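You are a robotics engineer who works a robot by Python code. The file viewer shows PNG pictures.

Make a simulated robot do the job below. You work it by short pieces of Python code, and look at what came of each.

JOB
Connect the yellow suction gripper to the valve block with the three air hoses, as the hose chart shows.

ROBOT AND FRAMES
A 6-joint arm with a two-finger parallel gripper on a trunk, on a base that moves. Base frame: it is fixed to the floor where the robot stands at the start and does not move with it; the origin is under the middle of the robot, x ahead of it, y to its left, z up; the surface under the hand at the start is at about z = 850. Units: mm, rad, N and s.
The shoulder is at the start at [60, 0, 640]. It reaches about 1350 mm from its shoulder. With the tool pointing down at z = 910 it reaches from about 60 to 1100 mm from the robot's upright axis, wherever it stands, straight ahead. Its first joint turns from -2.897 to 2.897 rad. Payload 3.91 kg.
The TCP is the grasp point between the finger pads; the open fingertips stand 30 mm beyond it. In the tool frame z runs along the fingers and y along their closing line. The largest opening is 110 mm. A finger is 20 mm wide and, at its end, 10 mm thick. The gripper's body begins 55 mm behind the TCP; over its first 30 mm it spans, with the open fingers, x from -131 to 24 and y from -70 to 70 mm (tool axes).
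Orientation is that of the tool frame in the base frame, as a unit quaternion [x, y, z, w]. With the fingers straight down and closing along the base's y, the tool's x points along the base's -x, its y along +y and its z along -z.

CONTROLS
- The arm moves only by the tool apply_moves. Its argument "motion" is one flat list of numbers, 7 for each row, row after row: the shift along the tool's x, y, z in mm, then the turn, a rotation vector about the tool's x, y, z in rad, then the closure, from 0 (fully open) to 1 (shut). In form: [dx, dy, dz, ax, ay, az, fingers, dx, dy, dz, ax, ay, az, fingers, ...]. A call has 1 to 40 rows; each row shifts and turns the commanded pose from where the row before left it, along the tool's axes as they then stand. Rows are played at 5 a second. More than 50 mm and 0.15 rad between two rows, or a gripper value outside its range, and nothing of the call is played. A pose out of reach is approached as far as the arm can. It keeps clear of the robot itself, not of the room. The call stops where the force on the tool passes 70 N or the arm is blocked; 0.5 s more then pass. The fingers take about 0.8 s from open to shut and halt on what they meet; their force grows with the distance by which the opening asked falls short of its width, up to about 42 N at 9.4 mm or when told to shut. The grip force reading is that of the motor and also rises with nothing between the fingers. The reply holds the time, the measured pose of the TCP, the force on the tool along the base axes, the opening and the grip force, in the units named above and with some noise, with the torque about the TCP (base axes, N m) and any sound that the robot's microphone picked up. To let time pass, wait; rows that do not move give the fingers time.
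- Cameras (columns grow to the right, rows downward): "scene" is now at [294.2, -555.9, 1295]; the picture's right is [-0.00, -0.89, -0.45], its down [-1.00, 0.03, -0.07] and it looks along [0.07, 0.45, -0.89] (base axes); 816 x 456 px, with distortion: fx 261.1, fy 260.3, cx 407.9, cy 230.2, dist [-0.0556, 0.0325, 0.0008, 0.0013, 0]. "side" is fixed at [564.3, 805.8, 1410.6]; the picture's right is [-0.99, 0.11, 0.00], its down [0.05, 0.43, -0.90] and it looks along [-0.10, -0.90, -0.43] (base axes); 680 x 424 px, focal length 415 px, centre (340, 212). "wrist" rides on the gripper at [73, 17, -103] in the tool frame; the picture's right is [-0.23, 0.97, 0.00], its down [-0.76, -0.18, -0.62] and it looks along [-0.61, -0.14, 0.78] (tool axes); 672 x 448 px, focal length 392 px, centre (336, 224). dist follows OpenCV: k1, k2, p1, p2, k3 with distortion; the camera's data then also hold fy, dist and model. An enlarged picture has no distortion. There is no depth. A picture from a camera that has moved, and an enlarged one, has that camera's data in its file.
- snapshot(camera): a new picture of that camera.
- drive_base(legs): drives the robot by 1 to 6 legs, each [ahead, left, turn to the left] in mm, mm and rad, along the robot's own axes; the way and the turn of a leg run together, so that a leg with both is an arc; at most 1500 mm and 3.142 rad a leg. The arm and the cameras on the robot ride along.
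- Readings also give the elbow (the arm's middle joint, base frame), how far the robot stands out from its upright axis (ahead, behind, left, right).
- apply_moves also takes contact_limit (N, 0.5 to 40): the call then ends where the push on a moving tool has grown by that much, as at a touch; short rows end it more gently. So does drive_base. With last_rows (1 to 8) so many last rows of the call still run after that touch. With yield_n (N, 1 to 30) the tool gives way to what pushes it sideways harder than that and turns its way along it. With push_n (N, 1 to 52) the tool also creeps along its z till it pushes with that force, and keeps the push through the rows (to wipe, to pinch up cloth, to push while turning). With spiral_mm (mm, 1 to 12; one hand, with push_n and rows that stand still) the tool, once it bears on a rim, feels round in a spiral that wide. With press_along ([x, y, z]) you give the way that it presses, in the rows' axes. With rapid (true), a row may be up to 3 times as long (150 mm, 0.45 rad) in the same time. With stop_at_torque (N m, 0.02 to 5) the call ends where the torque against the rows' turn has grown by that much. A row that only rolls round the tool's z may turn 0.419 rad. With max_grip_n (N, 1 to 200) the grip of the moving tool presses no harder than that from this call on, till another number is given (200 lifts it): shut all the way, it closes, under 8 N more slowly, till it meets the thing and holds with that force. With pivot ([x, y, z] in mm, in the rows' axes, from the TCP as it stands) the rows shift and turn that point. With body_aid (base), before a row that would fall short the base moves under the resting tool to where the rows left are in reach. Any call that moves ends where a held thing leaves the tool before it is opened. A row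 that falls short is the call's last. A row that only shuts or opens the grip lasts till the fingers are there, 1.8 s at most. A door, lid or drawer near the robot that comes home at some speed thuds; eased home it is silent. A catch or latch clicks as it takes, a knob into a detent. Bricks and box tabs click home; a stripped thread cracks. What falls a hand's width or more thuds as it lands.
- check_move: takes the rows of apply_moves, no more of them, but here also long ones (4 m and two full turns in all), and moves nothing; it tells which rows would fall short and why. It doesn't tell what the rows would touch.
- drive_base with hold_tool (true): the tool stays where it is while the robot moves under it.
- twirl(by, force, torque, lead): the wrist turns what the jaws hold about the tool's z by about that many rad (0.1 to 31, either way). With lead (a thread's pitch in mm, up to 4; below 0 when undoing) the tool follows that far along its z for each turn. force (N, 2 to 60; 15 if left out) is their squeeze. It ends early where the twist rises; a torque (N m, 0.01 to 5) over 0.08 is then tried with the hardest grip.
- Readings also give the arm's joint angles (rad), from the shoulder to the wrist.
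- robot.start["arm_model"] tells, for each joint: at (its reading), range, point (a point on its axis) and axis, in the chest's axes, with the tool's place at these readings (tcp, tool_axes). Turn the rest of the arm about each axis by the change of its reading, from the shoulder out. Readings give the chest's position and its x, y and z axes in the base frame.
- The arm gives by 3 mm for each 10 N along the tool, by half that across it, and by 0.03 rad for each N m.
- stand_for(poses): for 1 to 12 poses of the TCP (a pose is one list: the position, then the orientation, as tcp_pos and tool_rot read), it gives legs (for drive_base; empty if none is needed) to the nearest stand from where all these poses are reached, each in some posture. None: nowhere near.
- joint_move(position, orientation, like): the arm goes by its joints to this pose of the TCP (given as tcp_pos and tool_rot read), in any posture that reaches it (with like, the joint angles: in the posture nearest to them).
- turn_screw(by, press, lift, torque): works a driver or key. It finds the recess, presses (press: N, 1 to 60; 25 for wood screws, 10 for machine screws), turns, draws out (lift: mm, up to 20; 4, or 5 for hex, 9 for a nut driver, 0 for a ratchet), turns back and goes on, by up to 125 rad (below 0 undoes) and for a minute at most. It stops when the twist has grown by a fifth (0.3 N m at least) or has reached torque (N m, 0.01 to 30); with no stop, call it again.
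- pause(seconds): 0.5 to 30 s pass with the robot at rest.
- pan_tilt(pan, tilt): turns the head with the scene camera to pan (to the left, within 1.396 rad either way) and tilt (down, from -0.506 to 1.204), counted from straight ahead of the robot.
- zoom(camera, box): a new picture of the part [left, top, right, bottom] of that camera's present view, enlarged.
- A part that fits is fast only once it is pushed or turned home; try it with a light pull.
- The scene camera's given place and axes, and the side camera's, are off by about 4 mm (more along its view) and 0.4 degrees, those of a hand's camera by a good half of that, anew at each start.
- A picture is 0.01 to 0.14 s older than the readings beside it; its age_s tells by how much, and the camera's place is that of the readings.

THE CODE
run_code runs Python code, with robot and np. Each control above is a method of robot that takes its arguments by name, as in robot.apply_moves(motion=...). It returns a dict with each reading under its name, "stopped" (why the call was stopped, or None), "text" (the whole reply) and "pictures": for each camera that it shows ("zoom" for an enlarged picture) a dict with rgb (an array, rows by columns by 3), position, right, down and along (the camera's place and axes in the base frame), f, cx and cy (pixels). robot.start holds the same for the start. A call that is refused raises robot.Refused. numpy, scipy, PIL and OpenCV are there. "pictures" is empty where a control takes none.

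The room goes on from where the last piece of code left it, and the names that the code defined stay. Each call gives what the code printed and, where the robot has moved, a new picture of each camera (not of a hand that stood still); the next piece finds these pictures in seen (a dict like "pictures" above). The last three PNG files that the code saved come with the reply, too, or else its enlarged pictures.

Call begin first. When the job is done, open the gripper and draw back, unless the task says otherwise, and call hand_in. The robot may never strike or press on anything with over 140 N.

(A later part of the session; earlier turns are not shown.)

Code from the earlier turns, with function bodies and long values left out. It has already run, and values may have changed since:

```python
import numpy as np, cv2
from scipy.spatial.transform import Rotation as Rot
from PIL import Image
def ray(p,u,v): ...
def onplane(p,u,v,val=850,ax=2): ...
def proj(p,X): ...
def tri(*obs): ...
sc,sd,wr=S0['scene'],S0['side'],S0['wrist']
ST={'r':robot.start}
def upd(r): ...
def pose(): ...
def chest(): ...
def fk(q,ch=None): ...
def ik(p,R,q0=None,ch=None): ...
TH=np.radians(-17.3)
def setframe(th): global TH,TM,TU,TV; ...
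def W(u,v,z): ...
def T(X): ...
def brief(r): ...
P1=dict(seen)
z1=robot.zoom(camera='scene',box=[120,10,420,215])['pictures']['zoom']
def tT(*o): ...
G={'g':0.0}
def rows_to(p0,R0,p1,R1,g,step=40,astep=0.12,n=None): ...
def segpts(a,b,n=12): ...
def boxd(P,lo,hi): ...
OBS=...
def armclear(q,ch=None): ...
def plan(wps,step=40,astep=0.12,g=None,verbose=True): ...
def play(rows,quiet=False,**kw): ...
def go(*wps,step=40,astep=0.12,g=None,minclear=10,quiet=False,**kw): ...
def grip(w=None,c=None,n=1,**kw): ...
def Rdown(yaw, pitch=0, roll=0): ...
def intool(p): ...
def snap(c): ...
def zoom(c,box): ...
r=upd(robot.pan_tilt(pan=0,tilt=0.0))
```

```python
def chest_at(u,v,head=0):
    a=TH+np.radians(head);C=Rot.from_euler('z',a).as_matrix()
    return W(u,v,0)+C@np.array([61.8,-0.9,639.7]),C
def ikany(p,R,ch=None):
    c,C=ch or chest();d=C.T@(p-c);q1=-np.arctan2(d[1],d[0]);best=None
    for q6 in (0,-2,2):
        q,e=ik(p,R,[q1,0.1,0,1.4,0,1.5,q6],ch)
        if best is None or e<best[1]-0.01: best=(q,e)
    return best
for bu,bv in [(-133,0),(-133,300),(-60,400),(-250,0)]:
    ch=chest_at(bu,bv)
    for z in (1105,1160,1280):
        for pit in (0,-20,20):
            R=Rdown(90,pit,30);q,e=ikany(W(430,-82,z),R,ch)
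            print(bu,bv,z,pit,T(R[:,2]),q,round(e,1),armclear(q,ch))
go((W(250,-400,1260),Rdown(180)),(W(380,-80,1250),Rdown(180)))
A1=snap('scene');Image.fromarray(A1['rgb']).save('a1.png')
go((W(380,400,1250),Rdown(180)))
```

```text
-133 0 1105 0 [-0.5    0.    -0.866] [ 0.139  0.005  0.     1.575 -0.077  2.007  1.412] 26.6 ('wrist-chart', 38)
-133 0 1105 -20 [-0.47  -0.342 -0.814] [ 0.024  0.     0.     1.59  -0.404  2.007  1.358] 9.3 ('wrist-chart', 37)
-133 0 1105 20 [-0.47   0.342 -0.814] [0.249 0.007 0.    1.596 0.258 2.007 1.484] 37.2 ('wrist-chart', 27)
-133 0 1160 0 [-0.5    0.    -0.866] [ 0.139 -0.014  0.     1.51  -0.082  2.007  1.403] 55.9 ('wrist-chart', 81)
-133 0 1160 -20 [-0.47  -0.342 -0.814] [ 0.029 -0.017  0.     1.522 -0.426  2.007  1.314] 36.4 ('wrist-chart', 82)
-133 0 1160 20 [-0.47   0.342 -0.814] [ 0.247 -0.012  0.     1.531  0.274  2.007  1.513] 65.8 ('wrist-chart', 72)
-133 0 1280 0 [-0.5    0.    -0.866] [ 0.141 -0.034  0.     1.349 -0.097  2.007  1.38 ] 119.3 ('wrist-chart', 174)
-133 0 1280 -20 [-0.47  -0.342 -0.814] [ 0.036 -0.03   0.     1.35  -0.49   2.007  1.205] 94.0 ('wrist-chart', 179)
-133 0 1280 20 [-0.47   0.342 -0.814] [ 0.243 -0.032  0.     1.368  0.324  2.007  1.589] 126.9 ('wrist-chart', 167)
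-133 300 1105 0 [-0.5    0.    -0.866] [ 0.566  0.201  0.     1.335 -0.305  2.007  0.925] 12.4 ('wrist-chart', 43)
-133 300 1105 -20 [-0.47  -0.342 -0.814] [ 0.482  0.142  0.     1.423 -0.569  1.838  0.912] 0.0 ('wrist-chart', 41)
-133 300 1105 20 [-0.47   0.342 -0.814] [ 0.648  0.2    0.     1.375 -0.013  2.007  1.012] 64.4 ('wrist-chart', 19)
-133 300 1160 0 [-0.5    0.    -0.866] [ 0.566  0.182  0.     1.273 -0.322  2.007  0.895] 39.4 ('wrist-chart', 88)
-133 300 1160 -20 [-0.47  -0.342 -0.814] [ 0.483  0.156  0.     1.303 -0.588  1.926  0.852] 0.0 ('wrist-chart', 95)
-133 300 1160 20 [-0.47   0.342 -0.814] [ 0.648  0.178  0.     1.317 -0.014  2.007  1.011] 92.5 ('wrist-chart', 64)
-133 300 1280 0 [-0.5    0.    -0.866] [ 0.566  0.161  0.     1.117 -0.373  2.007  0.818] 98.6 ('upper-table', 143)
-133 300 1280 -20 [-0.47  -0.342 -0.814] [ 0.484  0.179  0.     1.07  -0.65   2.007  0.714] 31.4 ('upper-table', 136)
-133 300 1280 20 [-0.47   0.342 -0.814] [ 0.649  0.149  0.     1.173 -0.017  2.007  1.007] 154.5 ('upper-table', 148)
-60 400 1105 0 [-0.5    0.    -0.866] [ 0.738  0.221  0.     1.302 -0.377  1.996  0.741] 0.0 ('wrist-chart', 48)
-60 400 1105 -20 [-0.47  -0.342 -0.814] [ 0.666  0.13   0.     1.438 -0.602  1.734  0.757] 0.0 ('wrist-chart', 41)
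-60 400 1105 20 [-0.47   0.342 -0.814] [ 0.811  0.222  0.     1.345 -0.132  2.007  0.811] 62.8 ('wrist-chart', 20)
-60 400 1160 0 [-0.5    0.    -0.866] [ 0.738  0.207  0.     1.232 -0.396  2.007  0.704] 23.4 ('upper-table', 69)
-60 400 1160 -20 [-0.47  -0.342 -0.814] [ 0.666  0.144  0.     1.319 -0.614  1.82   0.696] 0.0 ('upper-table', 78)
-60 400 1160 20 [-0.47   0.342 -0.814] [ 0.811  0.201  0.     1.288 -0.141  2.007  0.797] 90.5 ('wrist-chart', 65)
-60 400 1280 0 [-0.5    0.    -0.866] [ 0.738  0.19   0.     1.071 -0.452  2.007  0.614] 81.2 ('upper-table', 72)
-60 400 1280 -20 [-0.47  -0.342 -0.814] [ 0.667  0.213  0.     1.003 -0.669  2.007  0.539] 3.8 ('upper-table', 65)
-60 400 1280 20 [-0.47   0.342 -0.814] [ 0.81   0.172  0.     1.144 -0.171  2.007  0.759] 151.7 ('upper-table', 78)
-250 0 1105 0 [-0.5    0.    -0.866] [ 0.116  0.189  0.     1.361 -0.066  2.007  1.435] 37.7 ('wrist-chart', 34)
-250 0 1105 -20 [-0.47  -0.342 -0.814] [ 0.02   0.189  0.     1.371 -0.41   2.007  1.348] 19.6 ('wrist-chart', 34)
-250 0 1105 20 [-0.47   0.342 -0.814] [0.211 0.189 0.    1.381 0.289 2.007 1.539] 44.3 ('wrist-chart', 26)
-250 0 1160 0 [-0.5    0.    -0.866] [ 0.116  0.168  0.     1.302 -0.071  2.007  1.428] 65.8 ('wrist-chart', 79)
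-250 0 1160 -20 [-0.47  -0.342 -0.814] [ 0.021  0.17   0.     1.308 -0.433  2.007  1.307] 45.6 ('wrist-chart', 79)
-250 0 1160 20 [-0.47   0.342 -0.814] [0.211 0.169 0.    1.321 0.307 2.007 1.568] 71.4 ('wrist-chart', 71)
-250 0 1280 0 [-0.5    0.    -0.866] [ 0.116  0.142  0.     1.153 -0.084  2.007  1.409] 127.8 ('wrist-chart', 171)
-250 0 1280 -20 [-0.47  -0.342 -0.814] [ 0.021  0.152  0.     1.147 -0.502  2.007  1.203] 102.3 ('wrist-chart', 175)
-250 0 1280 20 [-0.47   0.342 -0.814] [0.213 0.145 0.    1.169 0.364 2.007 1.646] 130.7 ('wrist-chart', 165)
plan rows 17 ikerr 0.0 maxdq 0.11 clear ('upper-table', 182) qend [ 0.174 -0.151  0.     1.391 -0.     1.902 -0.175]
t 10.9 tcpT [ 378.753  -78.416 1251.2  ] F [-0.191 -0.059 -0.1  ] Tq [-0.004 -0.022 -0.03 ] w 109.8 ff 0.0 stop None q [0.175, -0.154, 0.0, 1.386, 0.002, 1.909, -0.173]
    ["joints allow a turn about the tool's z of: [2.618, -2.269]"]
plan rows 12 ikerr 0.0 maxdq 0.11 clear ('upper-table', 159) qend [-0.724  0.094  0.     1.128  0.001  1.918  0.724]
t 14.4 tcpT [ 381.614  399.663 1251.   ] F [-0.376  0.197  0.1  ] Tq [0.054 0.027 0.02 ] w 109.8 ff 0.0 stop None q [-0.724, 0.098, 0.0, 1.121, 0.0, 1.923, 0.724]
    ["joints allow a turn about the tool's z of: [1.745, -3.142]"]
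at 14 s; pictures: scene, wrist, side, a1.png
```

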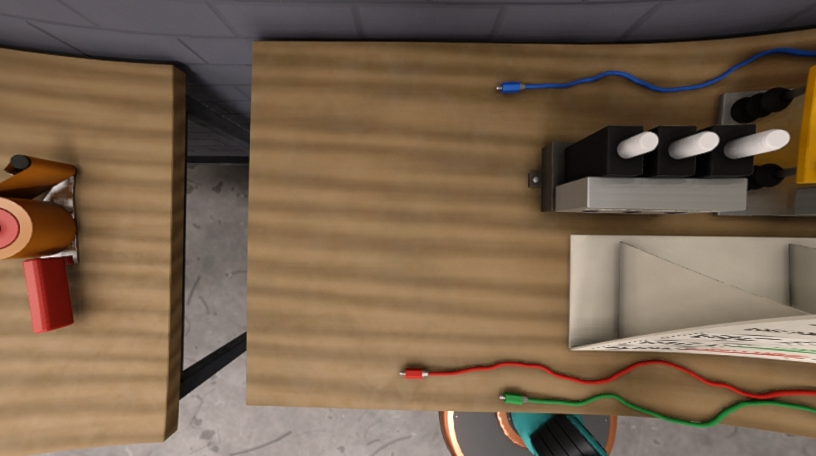

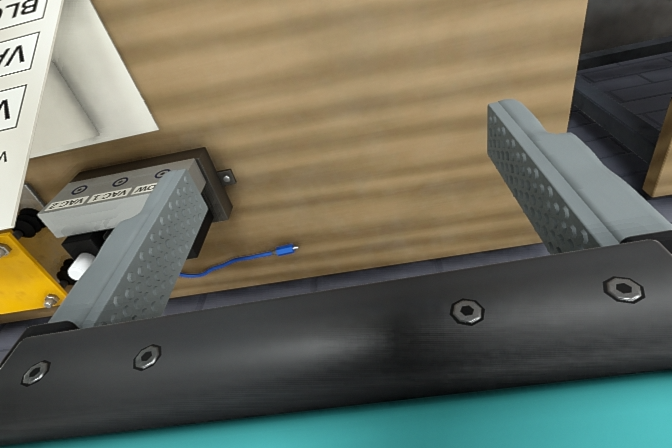

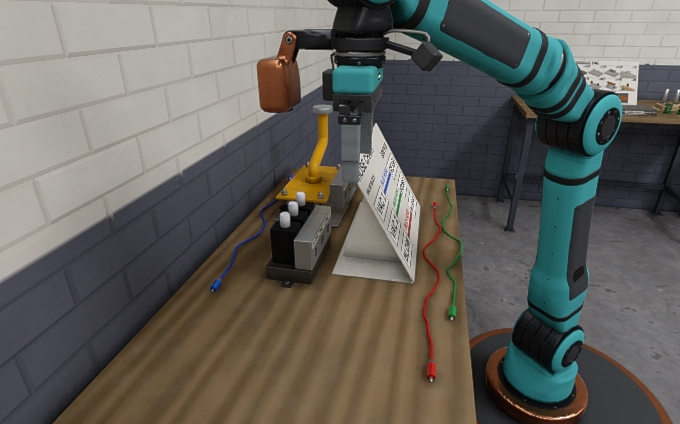

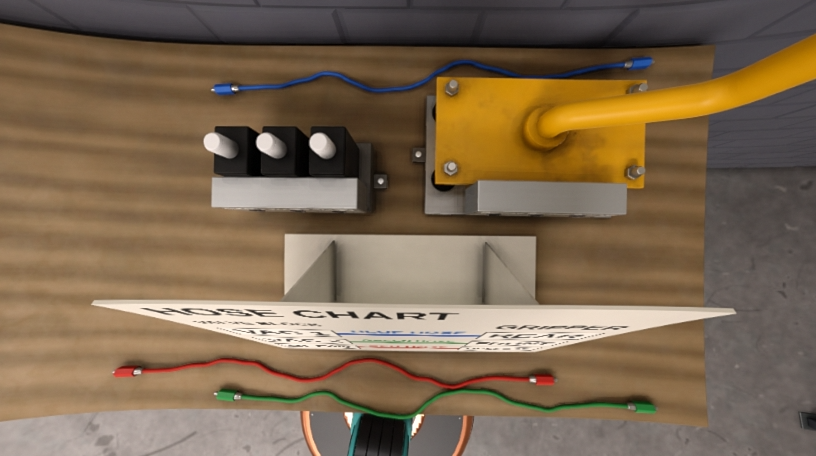

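```python
A2=seen['scene'];W2=seen['wrist']
def oT(p,u,v,z=850): return T(onplane(p,u,v,z))
for n,a in [('tbl back left',(253,41)),('tbl front left',(247,404)),('chart back +v',(570,235)),('chart front +v',(569,348)),('valve base',(541,211)),('tab',(528,180)),('tape',(75,262))]: print(n,oT(A2,*a))
for n,a in [('tbl back right',(714,45)),('tbl front right',(707,425)),('chart back +v',(285,234)),('chart back -v',(535,236))]: print(n,oT(A1,*a))
print('top +v',tT((A1,92,303),(z1,111,210),(sd,350,169)))
print('top -v',tT((A1,735,312),(z1,419,12),(sc,351,206)))
print('blue +v',tT((A1,224,89),(A2,510,88)), 'blue -v',oT(A1,642,63,858))
print('red +v',tT((A1,126,372),(A2,413,374)),'green +v',tT((A1,227,396),(A2,513,399)))
print('red -v',oT(A1,542,380,858),'green -v',oT(A1,644,408,858))
zw=zoom('wrist',[30,130,240,270])
zs=zoom('scene',[130,0,400,180])
zoom('side',[395,20,475,90])
```

```text
tbl back left [818.233 667.541 850.   ]
tbl front left [189.618 679.065 850.   ]
chart back +v [482.174 123.503 850.   ]
chart front +v [287.479 123.925 850.   ]
valve base [523.155 173.875 850.   ]
tab [576.005 196.085 850.   ]
tape [437.471 964.952 850.   ]
tbl back right [ 797.6   -586.653  850.   ]
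tbl front right [ 163.069 -576.195  850.   ]
chart back +v [482.361 131.157 850.   ]
chart back -v [ 478.651 -294.802  850.   ]
top +v (array([ 440.244,  126.95 , 1118.891]), [2.9, 3.2, 2.5])
top -v (array([ 437.154, -292.272, 1118.432]), [1.4, 0.9, 2.0])
blue +v (array([727.405, 230.576, 862.584]), [0.2, 0.2]) blue -v [ 770.084 -470.907  858.   ]
red +v (array([251.812, 392.054, 861.931]), [0.8, 0.8]) green +v (array([209.347, 225.806, 863.766]), [0.7, 0.7])
red -v [ 234.918 -304.703  858.   ] green -v [ 189.583 -473.913  858.   ]
at 14 s; pictures: 026_zoom.png, 027_zoom.png, 028_zoom.png
```

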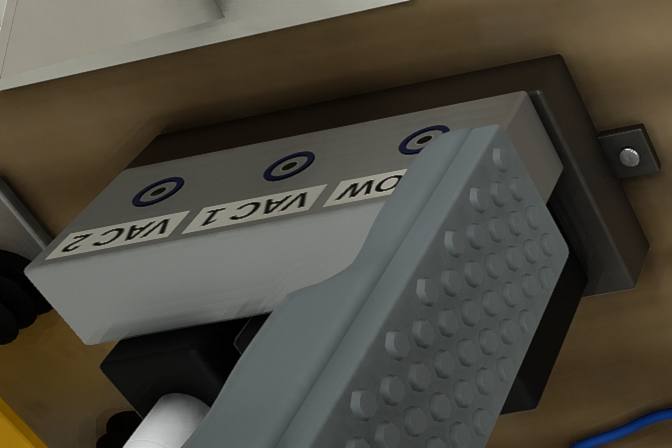

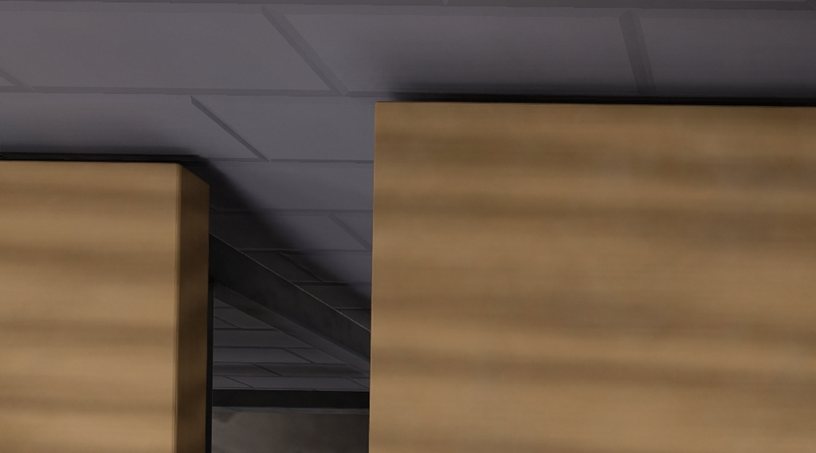

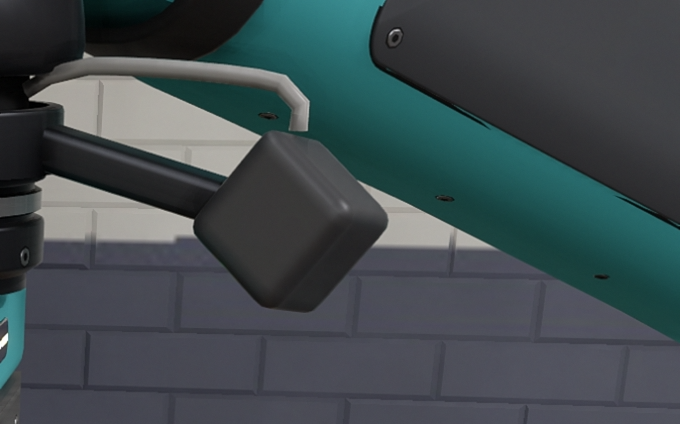

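```python
OBS['table']=([170,-580,810],[805,1700,856]);OBS['wall']=([805,-2000,0],[900,2000,3000])
r=upd(robot.drive_base(legs=[[0,300,0]],hold_tool=True));brief(r);print(r['robot x, y, heading'])
r=upd(robot.pan_tilt(pan=0,tilt=0.45))
RC=Rdown(90,-25,30)
sdir=W(-0.5,0,-0.866)
PC=W(438.7,-80,1118.5)+15*sdir
print(T(RC[:,2]),T(RC[:,1]),T(PC))
go((W(430,100,1230),Rdown(110,-20,10)),(PC-80*RC[:,2],RC),g=0.5)
```

```text
t 21.0 tcpT [ 381.323  400.934 1251.9  ] F [-0.454 -0.56   0.3  ] Tq [ 0.018 -0.026  0.01 ] w 109.8 ff 0.2 stop None q [-0.215, -0.145, 0.0, 1.379, 0.002, 1.908, 0.216]
[-37.2, 324.2, -0.298]
[-0.453 -0.423 -0.785] [ 0.866 -0.    -0.5  ] [ 431.2   -80.   1105.51]
plan rows 16 ikerr 0.0 maxdq 0.08 clear ('wrist-chart', 107) qend [ 0.395  0.17   0.     1.279 -0.643  1.929  0.899]
t 26.8 tcpT [ 467.174  -47.21  1167.8  ] F [-0.972  0.43   0.   ] Tq [-0.016 -0.015 -0.01 ] w 54.7 ff 0.0 stop None q [0.393, 0.166, 0.0, 1.279, -0.644, 1.932, 0.901]
    ["joints allow a turn about the tool's z of: [1.571, -3.316]"]
at 27 s; pictures: scene, wrist, side
```

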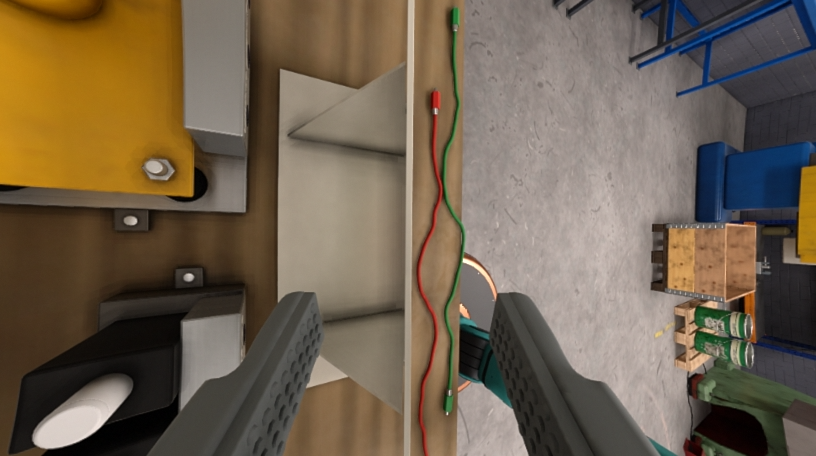

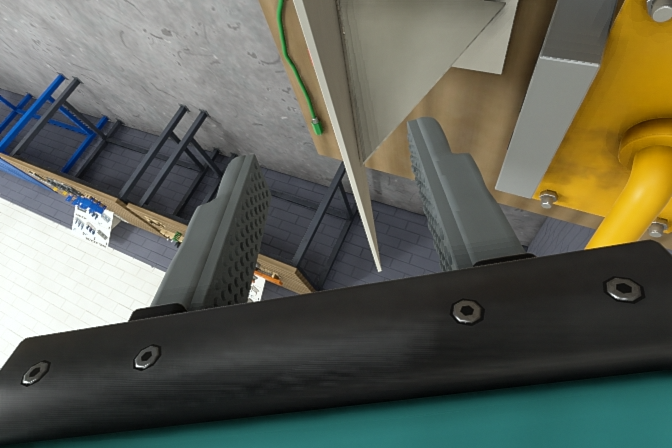

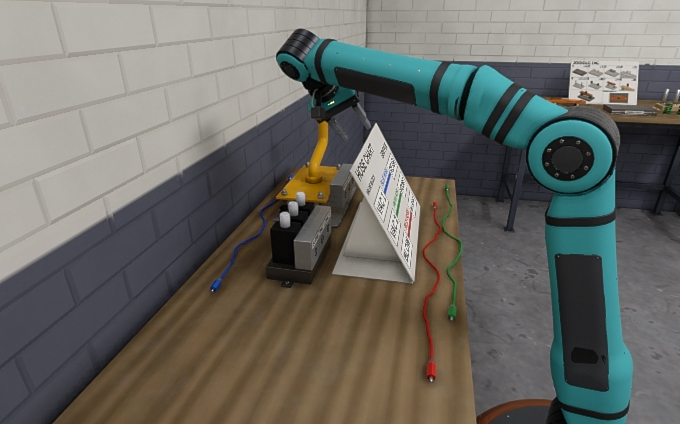

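```python
r=go((PC,RC),step=20,contact_limit=6)
if not r['stopped']:
    r=grip(w=14,n=2)
    r=upd(robot.pause(seconds=0.6));brief(r)
```

```text
plan rows 4 ikerr 0.0 maxdq 0.09 clear ('wrist-chart', 37) qend [ 0.461  0.117  0.     1.457 -0.633  1.788  0.923]
t 30.4 tcpT [ 431.29   -79.963 1105.   ] F [-0.56   0.454 -0.7  ] Tq [ 0.032 -0.001  0.01 ] w 54.7 ff 0.1 stop None q [0.461, 0.113, 0.0, 1.459, -0.634, 1.791, 0.923]
    ["joints allow a turn about the tool's z of: [1.92, -3.665]"]
t 31.1 tcpT [ 431.511  -79.999 1104.5  ] F [-0.454 -0.56  -0.3  ] Tq [-0.01  -0.003 -0.02 ] w 13.9 ff 0.0 stop None q [0.461, 0.115, 0.0, 1.459, -0.634, 1.791, 0.923]
    ['mean force: [-0.18, -0.04, -0.13]', "joints allow a turn about the tool's z of: [1.92, -3.665]"]
t 31.7 tcpT [ 431.511  -79.999 1104.5  ] F [ 0.56  -0.454 -0.7  ] Tq [ 0.004  0.022 -0.02 ] w 13.9 ff 0.1 stop None q [0.461, 0.115, 0.0, 1.459, -0.634, 1.791, 0.923]
    ['mean force: [-0.03, -0.26, -0.11]']
at 32 s; pictures: scene, wrist, side
```

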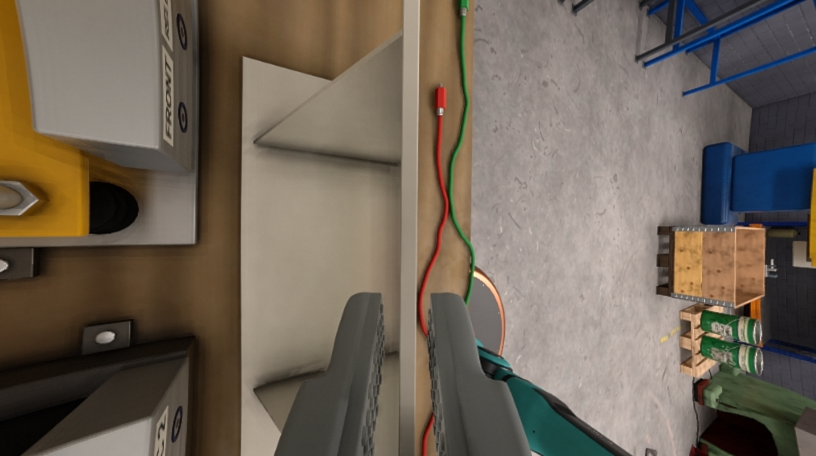

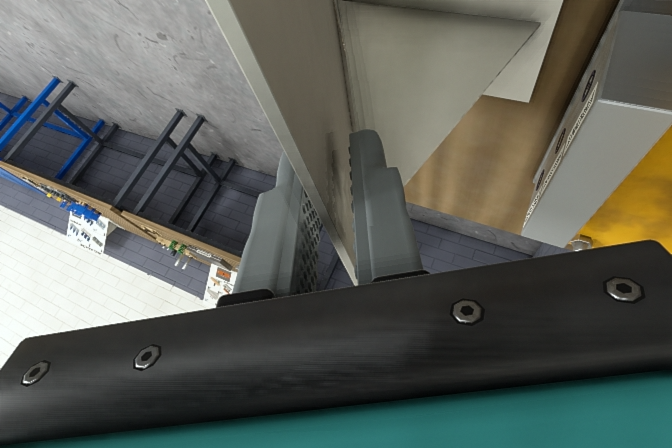

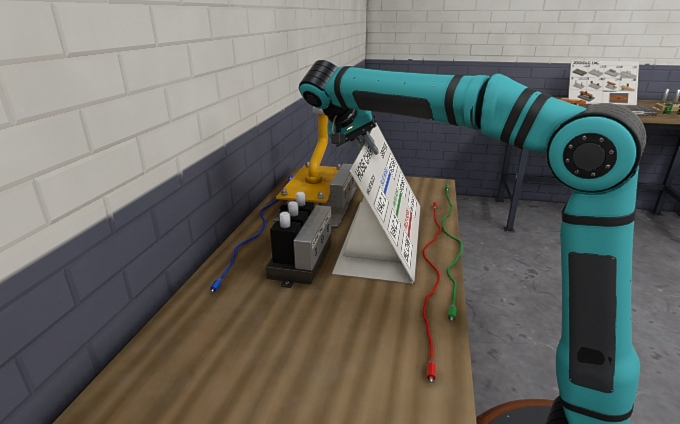

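```python
r=grip(c=1.0,n=1)
r=upd(robot.pause(seconds=0.6));brief(r)
CH_HOME=pose()
p,R=pose()
r=go((p+[0,0,10],R),step=2,contact_limit=12)
r=upd(robot.pause(seconds=0.8));brief(r)
```

```text
t 32.3 tcpT [ 431.767  -79.814 1104.8  ] F [ 0.573  0.178 -0.7  ] Tq [-0.404  0.021  0.1  ] w 2.7 ff 41.9 stop None q [0.459, 0.113, 0.0, 1.459, -0.637, 1.789, 0.929]
    ['mean force: [0.06, -0.1, 0.19]', "joints allow a turn about the tool's z of: [1.92, -3.665]"]
t 32.9 tcpT [ 431.767  -79.814 1104.7  ] F [ 0.155 -0.161  2.   ] Tq [ 0.088 -0.046 -0.11 ] w 2.7 ff 42.1 stop None q [0.459, 0.113, 0.0, 1.459, -0.637, 1.789, 0.929]
    ['mean force: [0.09, 0.09, 0.9]']
plan rows 5 ikerr 0.0 maxdq 0.02 clear ('wrist-chart', 46) qend [ 0.46   0.12   0.     1.437 -0.637  1.804  0.915]
t 34.3 tcpT [ 432.448  -78.973 1115.3  ] F [ 0.399 -0.609 -2.1  ] Tq [-0.016 -0.183  0.   ] w 2.7 ff 41.9 stop None q [0.459, 0.113, 0.0, 1.442, -0.637, 1.801, 0.916]
    ["joints allow a turn about the tool's z of: [1.745, -3.665]"]
t 35.1 tcpT [ 432.478  -79.069 1115.4  ] F [-0.011  1.044 -2.3  ] Tq [-0.006 -0.149  0.03 ] w 2.7 ff 41.9 stop None q [0.459, 0.113, 0.0, 1.442, -0.637, 1.801, 0.916]
    ['mean force: [-0.28, -0.04, -3.09]']
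at 35 s; pictures: scene, wrist, side
```

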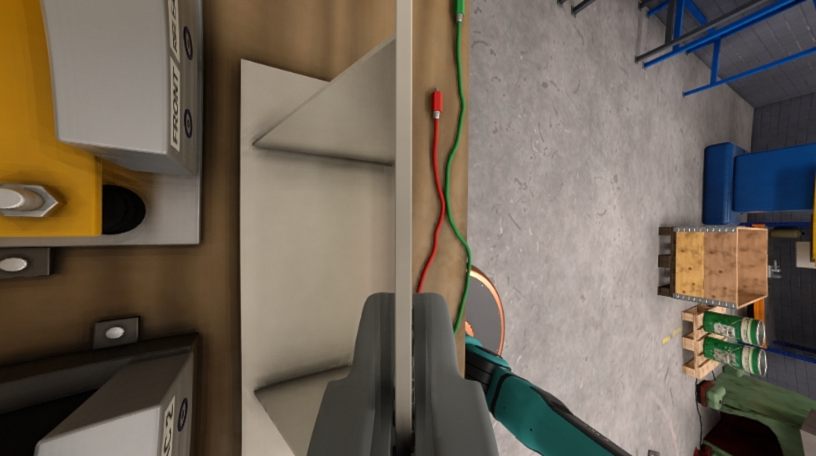

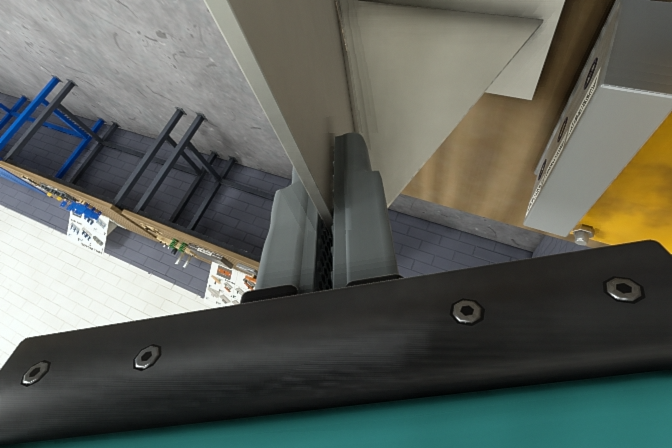

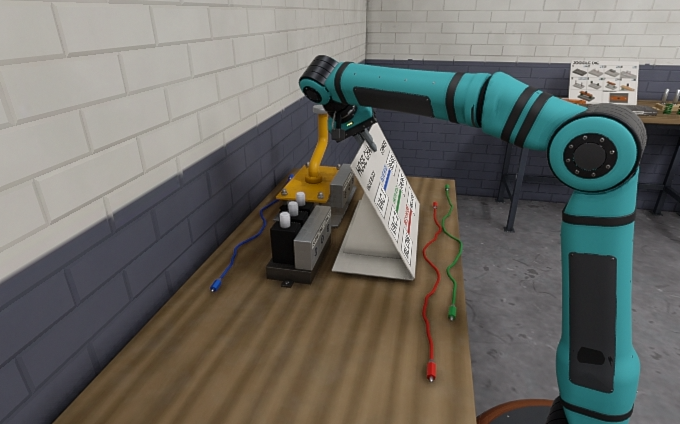

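```python
def draw(p,pts,name,col=(255,0,255),scale=1):
    im=np.ascontiguousarray(p['rgb']).copy()
    if scale!=1: im=cv2.resize(im,None,fx=scale,fy=scale,interpolation=cv2.INTER_CUBIC)
    for X in pts:
        a=(proj(p,X)+0.5)*scale-0.5
        if np.all(abs(a)<5000): cv2.circle(im,(int(round(a[0])),int(round(a[1]))),1,col,-1)
    Image.fromarray(im).save(name)
circ=[W(-190+305*np.cos(a),800+305*np.sin(a),0) for a in np.linspace(0,6.28,60)]
draw(P1['scene'],circ,'c1.png');draw(sc,circ,'c2.png')
def RZ(d): return Rot.from_euler('z',d,degrees=True).as_matrix()
OBS.pop('chart')
ch=chest_at(-190,800)
for uu,vv,a in [(420,420,0),(470,470,0),(480,500,30),(490,520,60),(510,580,90)]:
    for z in (1150,1105):
        q,e=ikany(W(uu,vv,z),RZ(a)@RC,ch);print(uu,vv,a,z,q,round(e,1),armclear(q,ch))
```

```text
420 420 0 1150 [ 0.431  0.207  0.     1.267 -0.646  1.887  0.883] 0.0 ('upper-table', 166)
420 420 0 1105 [ 0.431  0.196  0.     1.365 -0.631  1.818  0.936] 0.0 ('upper-table', 169)
470 470 0 1150 [ 0.34   0.259  0.     1.198 -0.633  1.955  0.948] 0.0 ('upper-table', 149)
470 470 0 1105 [ 0.34   0.246  0.     1.299 -0.614  1.884  1.003] 0.0 ('upper-table', 153)
480 500 30 1150 [ 0.272  0.143  0.     1.35  -0.669  1.649  0.601] 0.0 ('upper-table', 179)
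480 500 30 1105 [ 0.272  0.133  0.     1.444 -0.666  1.583  0.654] 0.0 ('upper-table', 182)
490 520 60 1150 [ 0.262  0.038  0.     1.473 -0.597  1.326  0.2  ] 0.0 ('upper-table', 205)
490 520 60 1105 [ 0.261  0.03   0.     1.564 -0.611  1.258  0.25 ] 0.0 ('upper-table', 207)
510 580 90 1150 [ 0.229 -0.037  0.     1.554 -0.4    1.081 -0.257] 0.0 ('upper-table', 223)
510 580 90 1105 [ 0.229 -0.044  0.     1.644 -0.419  1.005 -0.219] 0.0 ('upper-table', 224)
at 35 s; pictures: c1.png, c2.png
```

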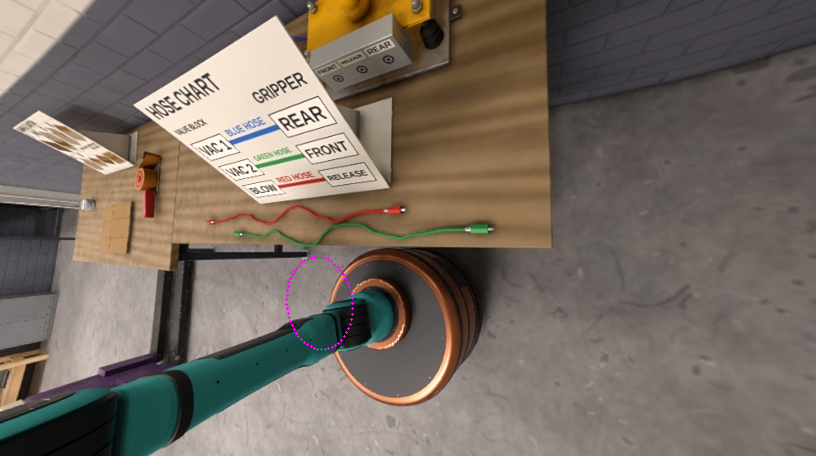

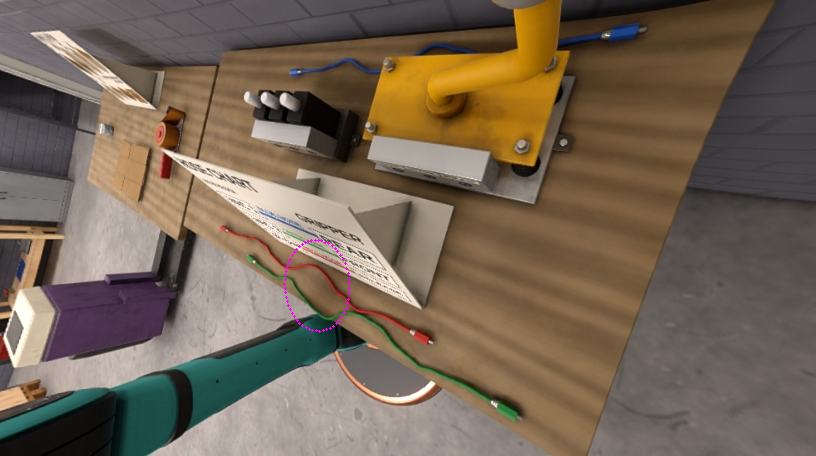

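```python
p,R=pose()
r=go((W(431,-80,1150),RC),step=10)
r=upd(robot.drive_base(legs=[[-55,0,0],[0,500,0]]));brief(r);print(r['robot x, y, heading'],T([*r['robot x, y, heading'][:2],0]))
```

```text
plan rows 4 ikerr 0.0 maxdq 0.08 clear ('upper-table', 129) qend [ 0.461  0.126  0.     1.364 -0.646  1.855  0.871]
t 36.3 tcpT [ 430.597  -81.435 1149.1  ] F [-0.448 -0.244 -2.1  ] Tq [-0.    -0.168  0.   ] w 2.7 ff 41.6 stop None q [0.461, 0.12, 0.0, 1.368, -0.648, 1.854, 0.874]
    ["joints allow a turn about the tool's z of: [1.745, -3.491]"]
t 39.9 tcpT [ 372.903  416.536 1149.3  ] F [ 0.238 -0.764 -2.7  ] Tq [-0.022 -0.132  0.01 ] w 2.7 ff 42.1 stop None q [0.463, 0.12, 0.0, 1.368, -0.648, 1.854, 0.871]
[64.0, 822.4, -0.307] [-183.456  804.227    0.   ]
at 40 s; pictures: scene, wrist, side
```

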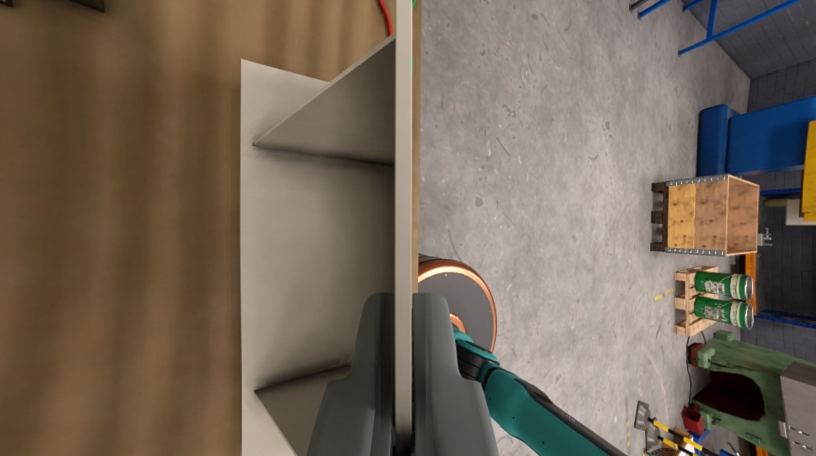

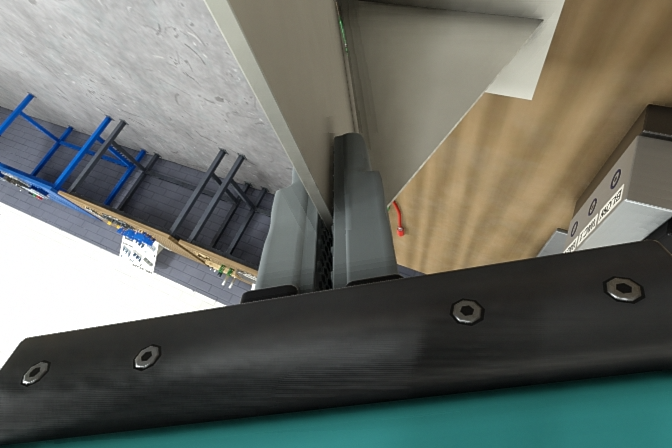

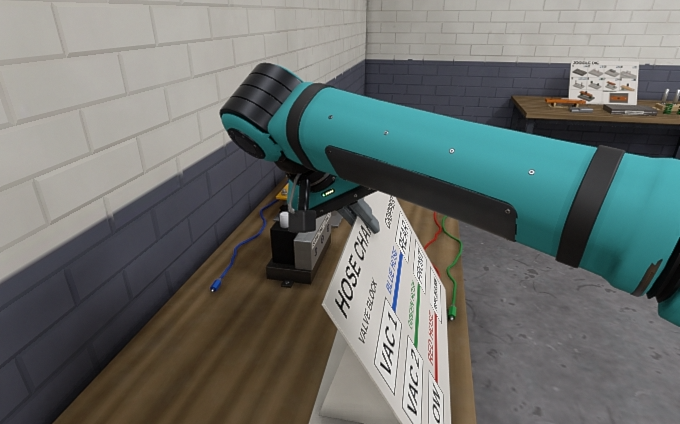

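```python
r=go((W(465,500,1150),RZ(30)@RC),(W(500,555,1150),RZ(60)@RC),(W(530,592,1150),RZ(90)@RC),(W(530,592,1118),RZ(90)@RC),step=25,astep=0.08)
r=go((W(530,592,1100),RZ(90)@RC),step=1.5,contact_limit=3)
r=upd(robot.pause(seconds=0.8));brief(r)
```

```text
plan rows 23 ikerr 0.0 maxdq 0.13 clear ('upper-table', 184) qend [ 0.198 -0.023  0.     1.594 -0.429  1.04  -0.2  ]
t 45.0 tcpT [ 528.74   593.797 1117.3  ] F [-0.036 -0.221 -2.5  ] Tq [ 0.143  0.013 -0.01 ] w 2.7 ff 42.2 stop None q [0.194, -0.024, 0.0, 1.593, -0.435, 1.051, -0.192]
    ["joints allow a turn about the tool's z of: [3.142, -2.793]"]
plan rows 12 ikerr 0.0 maxdq 0.04 clear ('upper-table', 216) qend [ 0.201 -0.024  0.     1.627 -0.435  1.01  -0.187]
t 47.8 tcpT [ 529.865  591.529 1105.1  ] F [ 0.8    0.459 -1.5  ] Tq [-0.093 -0.71   0.06 ] w 2.7 ff 42.1 stop stopped in row 11: the force on the tool changed by as much as was asked; the commanded pose now lies on the row's line, as far along as the tool got q [0.195, -0.028, 0.0, 1.62, -0.438, 1.016, -0.187]
    ["joints allow a turn about the tool's z of: [3.142, -2.793]", "stopped in row 11: the force on the tool changed by as much as was asked; the commanded pose now lies on the row's line, as far along as the tool got"]
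t 48.6 tcpT [ 529.924  591.338 1105.   ] F [-0.645 -0.62  -3.8  ] Tq [ 0.152  0.016 -0.02 ] w 2.7 ff 42.1 stop None q [0.195, -0.028, 0.0, 1.62, -0.438, 1.016, -0.187]
    ['mean force: [0.11, 0.24, -1.68]']
at 49 s; pictures: scene, wrist, side
```

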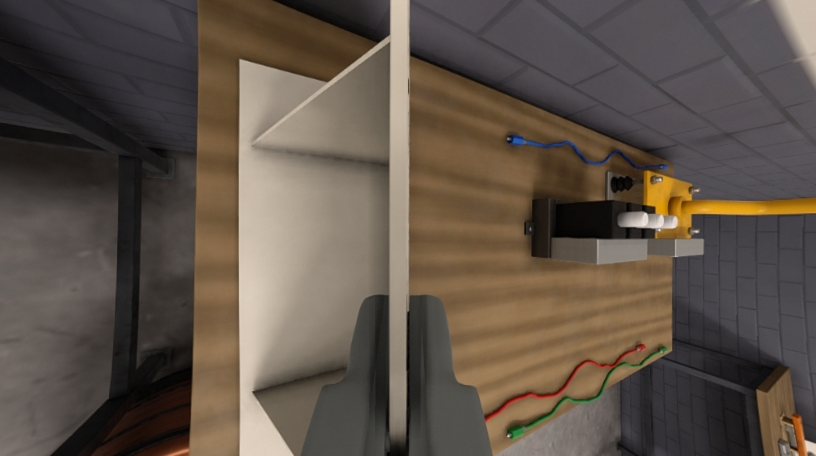

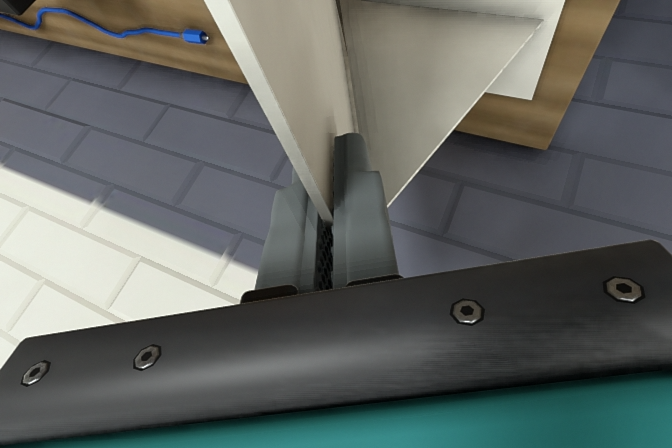

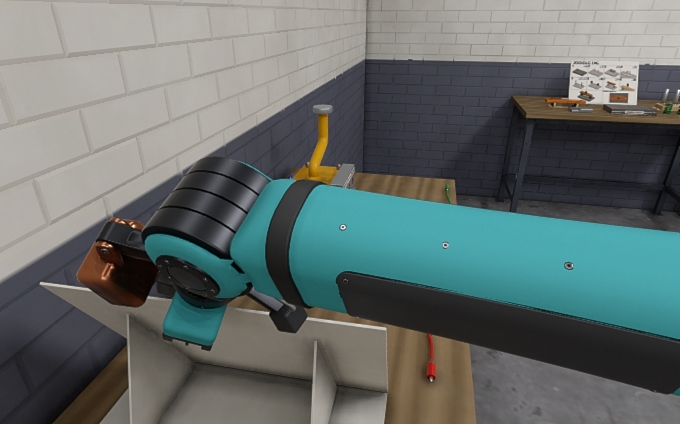

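```python
CH_PARK=pose()
r=grip(w=20,n=2)
r=grip(w=50,n=1)
p,R=pose()
r=go((p-85*R[:,2],R),step=20)
OBS['chart']=([318,440,850],[745,645,1122])
r=go((W(450,560,1220),Rdown(180,-15,10)),(W(400,400,1220),Rdown(180,-10)))
r=upd(robot.drive_base(legs=[[0,-500,0]]));brief(r);print(T([*r['robot x, y, heading'][:2],0]))
```

```text
t 49.3 tcpT [ 530.741  591.069 1104.8  ] F [-0.095 -0.03   1.1  ] Tq [-0.003  0.01   0.03 ] w 19.8 ff 0.0 stop None q [0.197, -0.026, 0.0, 1.62, -0.438, 1.016, -0.188]
    ['mean force: [-0.02, 0.2, -0.29]', "joints allow a turn about the tool's z of: [3.142, -2.793]"]
t 49.9 tcpT [ 530.979  590.305 1105.8  ] F [-0.113  0.698  0.2  ] Tq [ 0.025 -0.013 -0.01 ] w 49.7 ff 0.0 stop None q [0.195, -0.026, 0.0, 1.618, -0.436, 1.019, -0.188]
    ['mean force: [0.05, -0.09, -0.09]', "joints allow a turn about the tool's z of: [3.142, -2.793]"]
plan rows 5 ikerr 0.0 maxdq 0.07 clear ('upper-table', 222) qend [ 0.147 -0.079  0.     1.552 -0.434  1.15  -0.197]
t 52.1 tcpT [ 492.819  629.427 1170.3  ] F [-0.023  0.412  0.8  ] Tq [ 0.007  0.013 -0.03 ] w 49.7 ff 0.0 stop None q [0.14, -0.086, 0.0, 1.56, -0.44, 1.15, -0.188]
    ["joints allow a turn about the tool's z of: [3.142, -2.793]"]
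plan rows 9 ikerr 0.0 maxdq 0.15 clear ('wrist-chart', 125) qend [ 0.685  0.13   0.     1.152  0.114  1.724 -0.663]
t 54.4 tcpT [ 400.321  398.786 1220.7  ] F [-0.059  0.191  0.3  ] Tq [-0.013  0.007  0.04 ] w 49.7 ff 0.0 stop None q [0.682, 0.122, 0.0, 1.155, 0.117, 1.719, -0.663]
    ["joints allow a turn about the tool's z of: [3.665, -2.269]"]
t 57.3 tcpT [ 397.902  -98.532 1220.4  ] F [-0.238  0.764  0.6  ] Tq [ 0.028 -0.023  0.02 ] w 49.7 ff 0.1 stop None q [0.681, 0.122, 0.0, 1.157, 0.113, 1.717, -0.661]
[-191.144  306.002    0.   ]
at 57 s; pictures: scene, wrist, side
```

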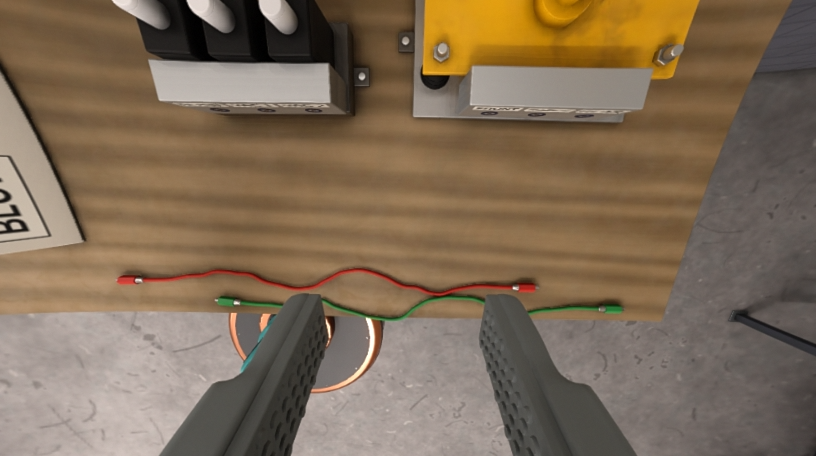

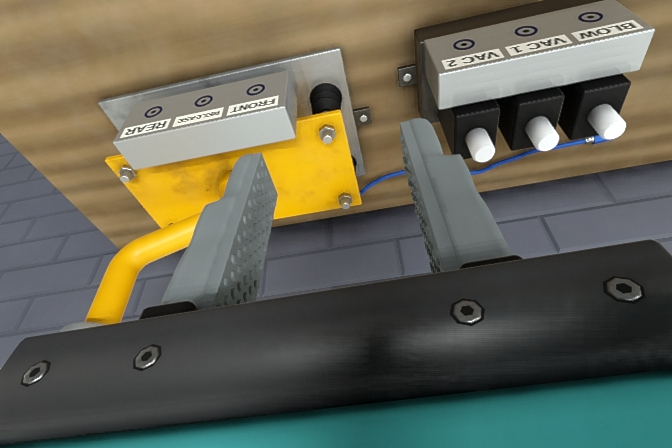

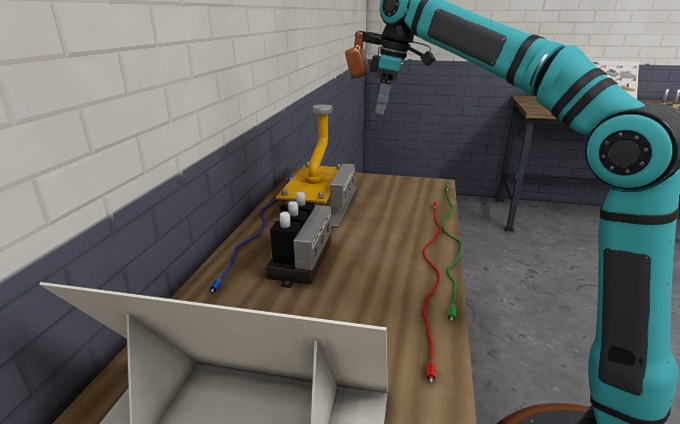

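```python
import time
OBS.update({'valve':([511,-12,850],[550,172,967]),'valvebase':([511,-20,850],[630,205,885]),'sol':([548,-10,850],[620,170,975]),'sil':([574,5,850],[598,152,1010]),
 'grip':([510,-358,885],[550,-170,967]),'gripplate':([548,-412,850],[705,-125,952]),'gripbase':([510,-440,850],[720,-90,864]),'pole':([605,-415,950],[645,-245,1140])})
def handpts(w=40):
    P=[]
    for s in (-1,1):
        for x in (-24,24): P+=[(x,s*70,-55),(x,s*70,-110),(x,s*35,-55)]
        P+=[(-45,s*30,-60)]
        for y in (60,30,0): P+=[(-50,s*y,-42),(-88,s*y,-30),(-115,s*y,-100),(-100,s*y,-65),(-95,s*y*0.3,-160)]
    for y in (0,35): P+=[(58,y,-105),(80,y,-88),(102,y,-110),(80,y,-132)]
    return np.array(P,float)
HP=handpts()
_armclear=armclear
def armclear(q,ch=None):
    a=_armclear(q,ch);p,R,_=fk(q,ch);P=(HP@R.T+p)@TM
    for k,(lo,hi) in OBS.items():
        d=boxd(P,lo,hi)
        if d<a[1]: a=('hand-'+k,round(d))
    return a
r=upd(robot.drive_base(legs=[[40,-340,0]],hold_tool=True));brief(r);print(T([*r['robot x, y, heading'][:2],0]))
PORT={'BLOW':[513,140,918],'VAC1':[513,80,918],'VAC2':[513,20,918],'FRONT':[510,-205,917],'RELEASE':[510,-265,917],'REAR':[510,-325,917]}
PORT={k:W(*v) for k,v in PORT.items()}
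go((W(390,80,1050),Rdown(180,-25)),(W(390,80,960),Rdown(180,-30)),g=0.0)
def zoom_at(c,X,mm=22,base=None):
    p=base or snap(c);a=proj(p,X);d=(X-p['position'])@p['along']
    H,Wd=p['rgb'].shape[:2]
    if d<10 or not(8<a[0]<Wd-8 and 8<a[1]<H-8): return None
    h=max(mm*p['f']/d,H/12);w=h*Wd/H
    h=min(h,H/2);w=min(w,Wd/2)
    x=np.clip(a[0],w,Wd-w);y=np.clip(a[1],h,H-h)
    return zoom(c,[x-w,y-h,x+w,y+h])
t0=time.time()
za=zoom_at('wrist',PORT['VAC1']);zb=zoom_at('scene',PORT['VAC1']);print(time.time()-t0)
```

```text
t 64.8 tcpT [ 398.047  -95.972 1221.1  ] F [-0.817  0.269 -0.1  ] Tq [ 0.044 -0.007  0.01 ] w 49.7 ff 0.1 stop None q [0.126, -0.18, 0.0, 1.478, 0.021, 1.663, -0.127]
[-149.94   -34.447    0.   ]
plan rows 10 ikerr 0.0 maxdq 0.13 clear ('hand-valve', 87) qend [-0.298 -0.332  0.     2.128 -0.192  0.848  0.386]
t 67.4 tcpT [391.58   80.487 959.4  ] F [-0.548  1.086 -1.3  ] Tq [-0.041  0.029  0.01 ] w 110.1 ff 0.1 stop None q [-0.305, -0.328, 0.0, 2.126, -0.197, 0.852, 0.391]
    ["joints allow a turn about the tool's z of: [2.618, -3.316]"]
6.491982460021973
at 67 s; pictures: scene, wrist, side, 058_zoom.png, 060_zoom.png
```

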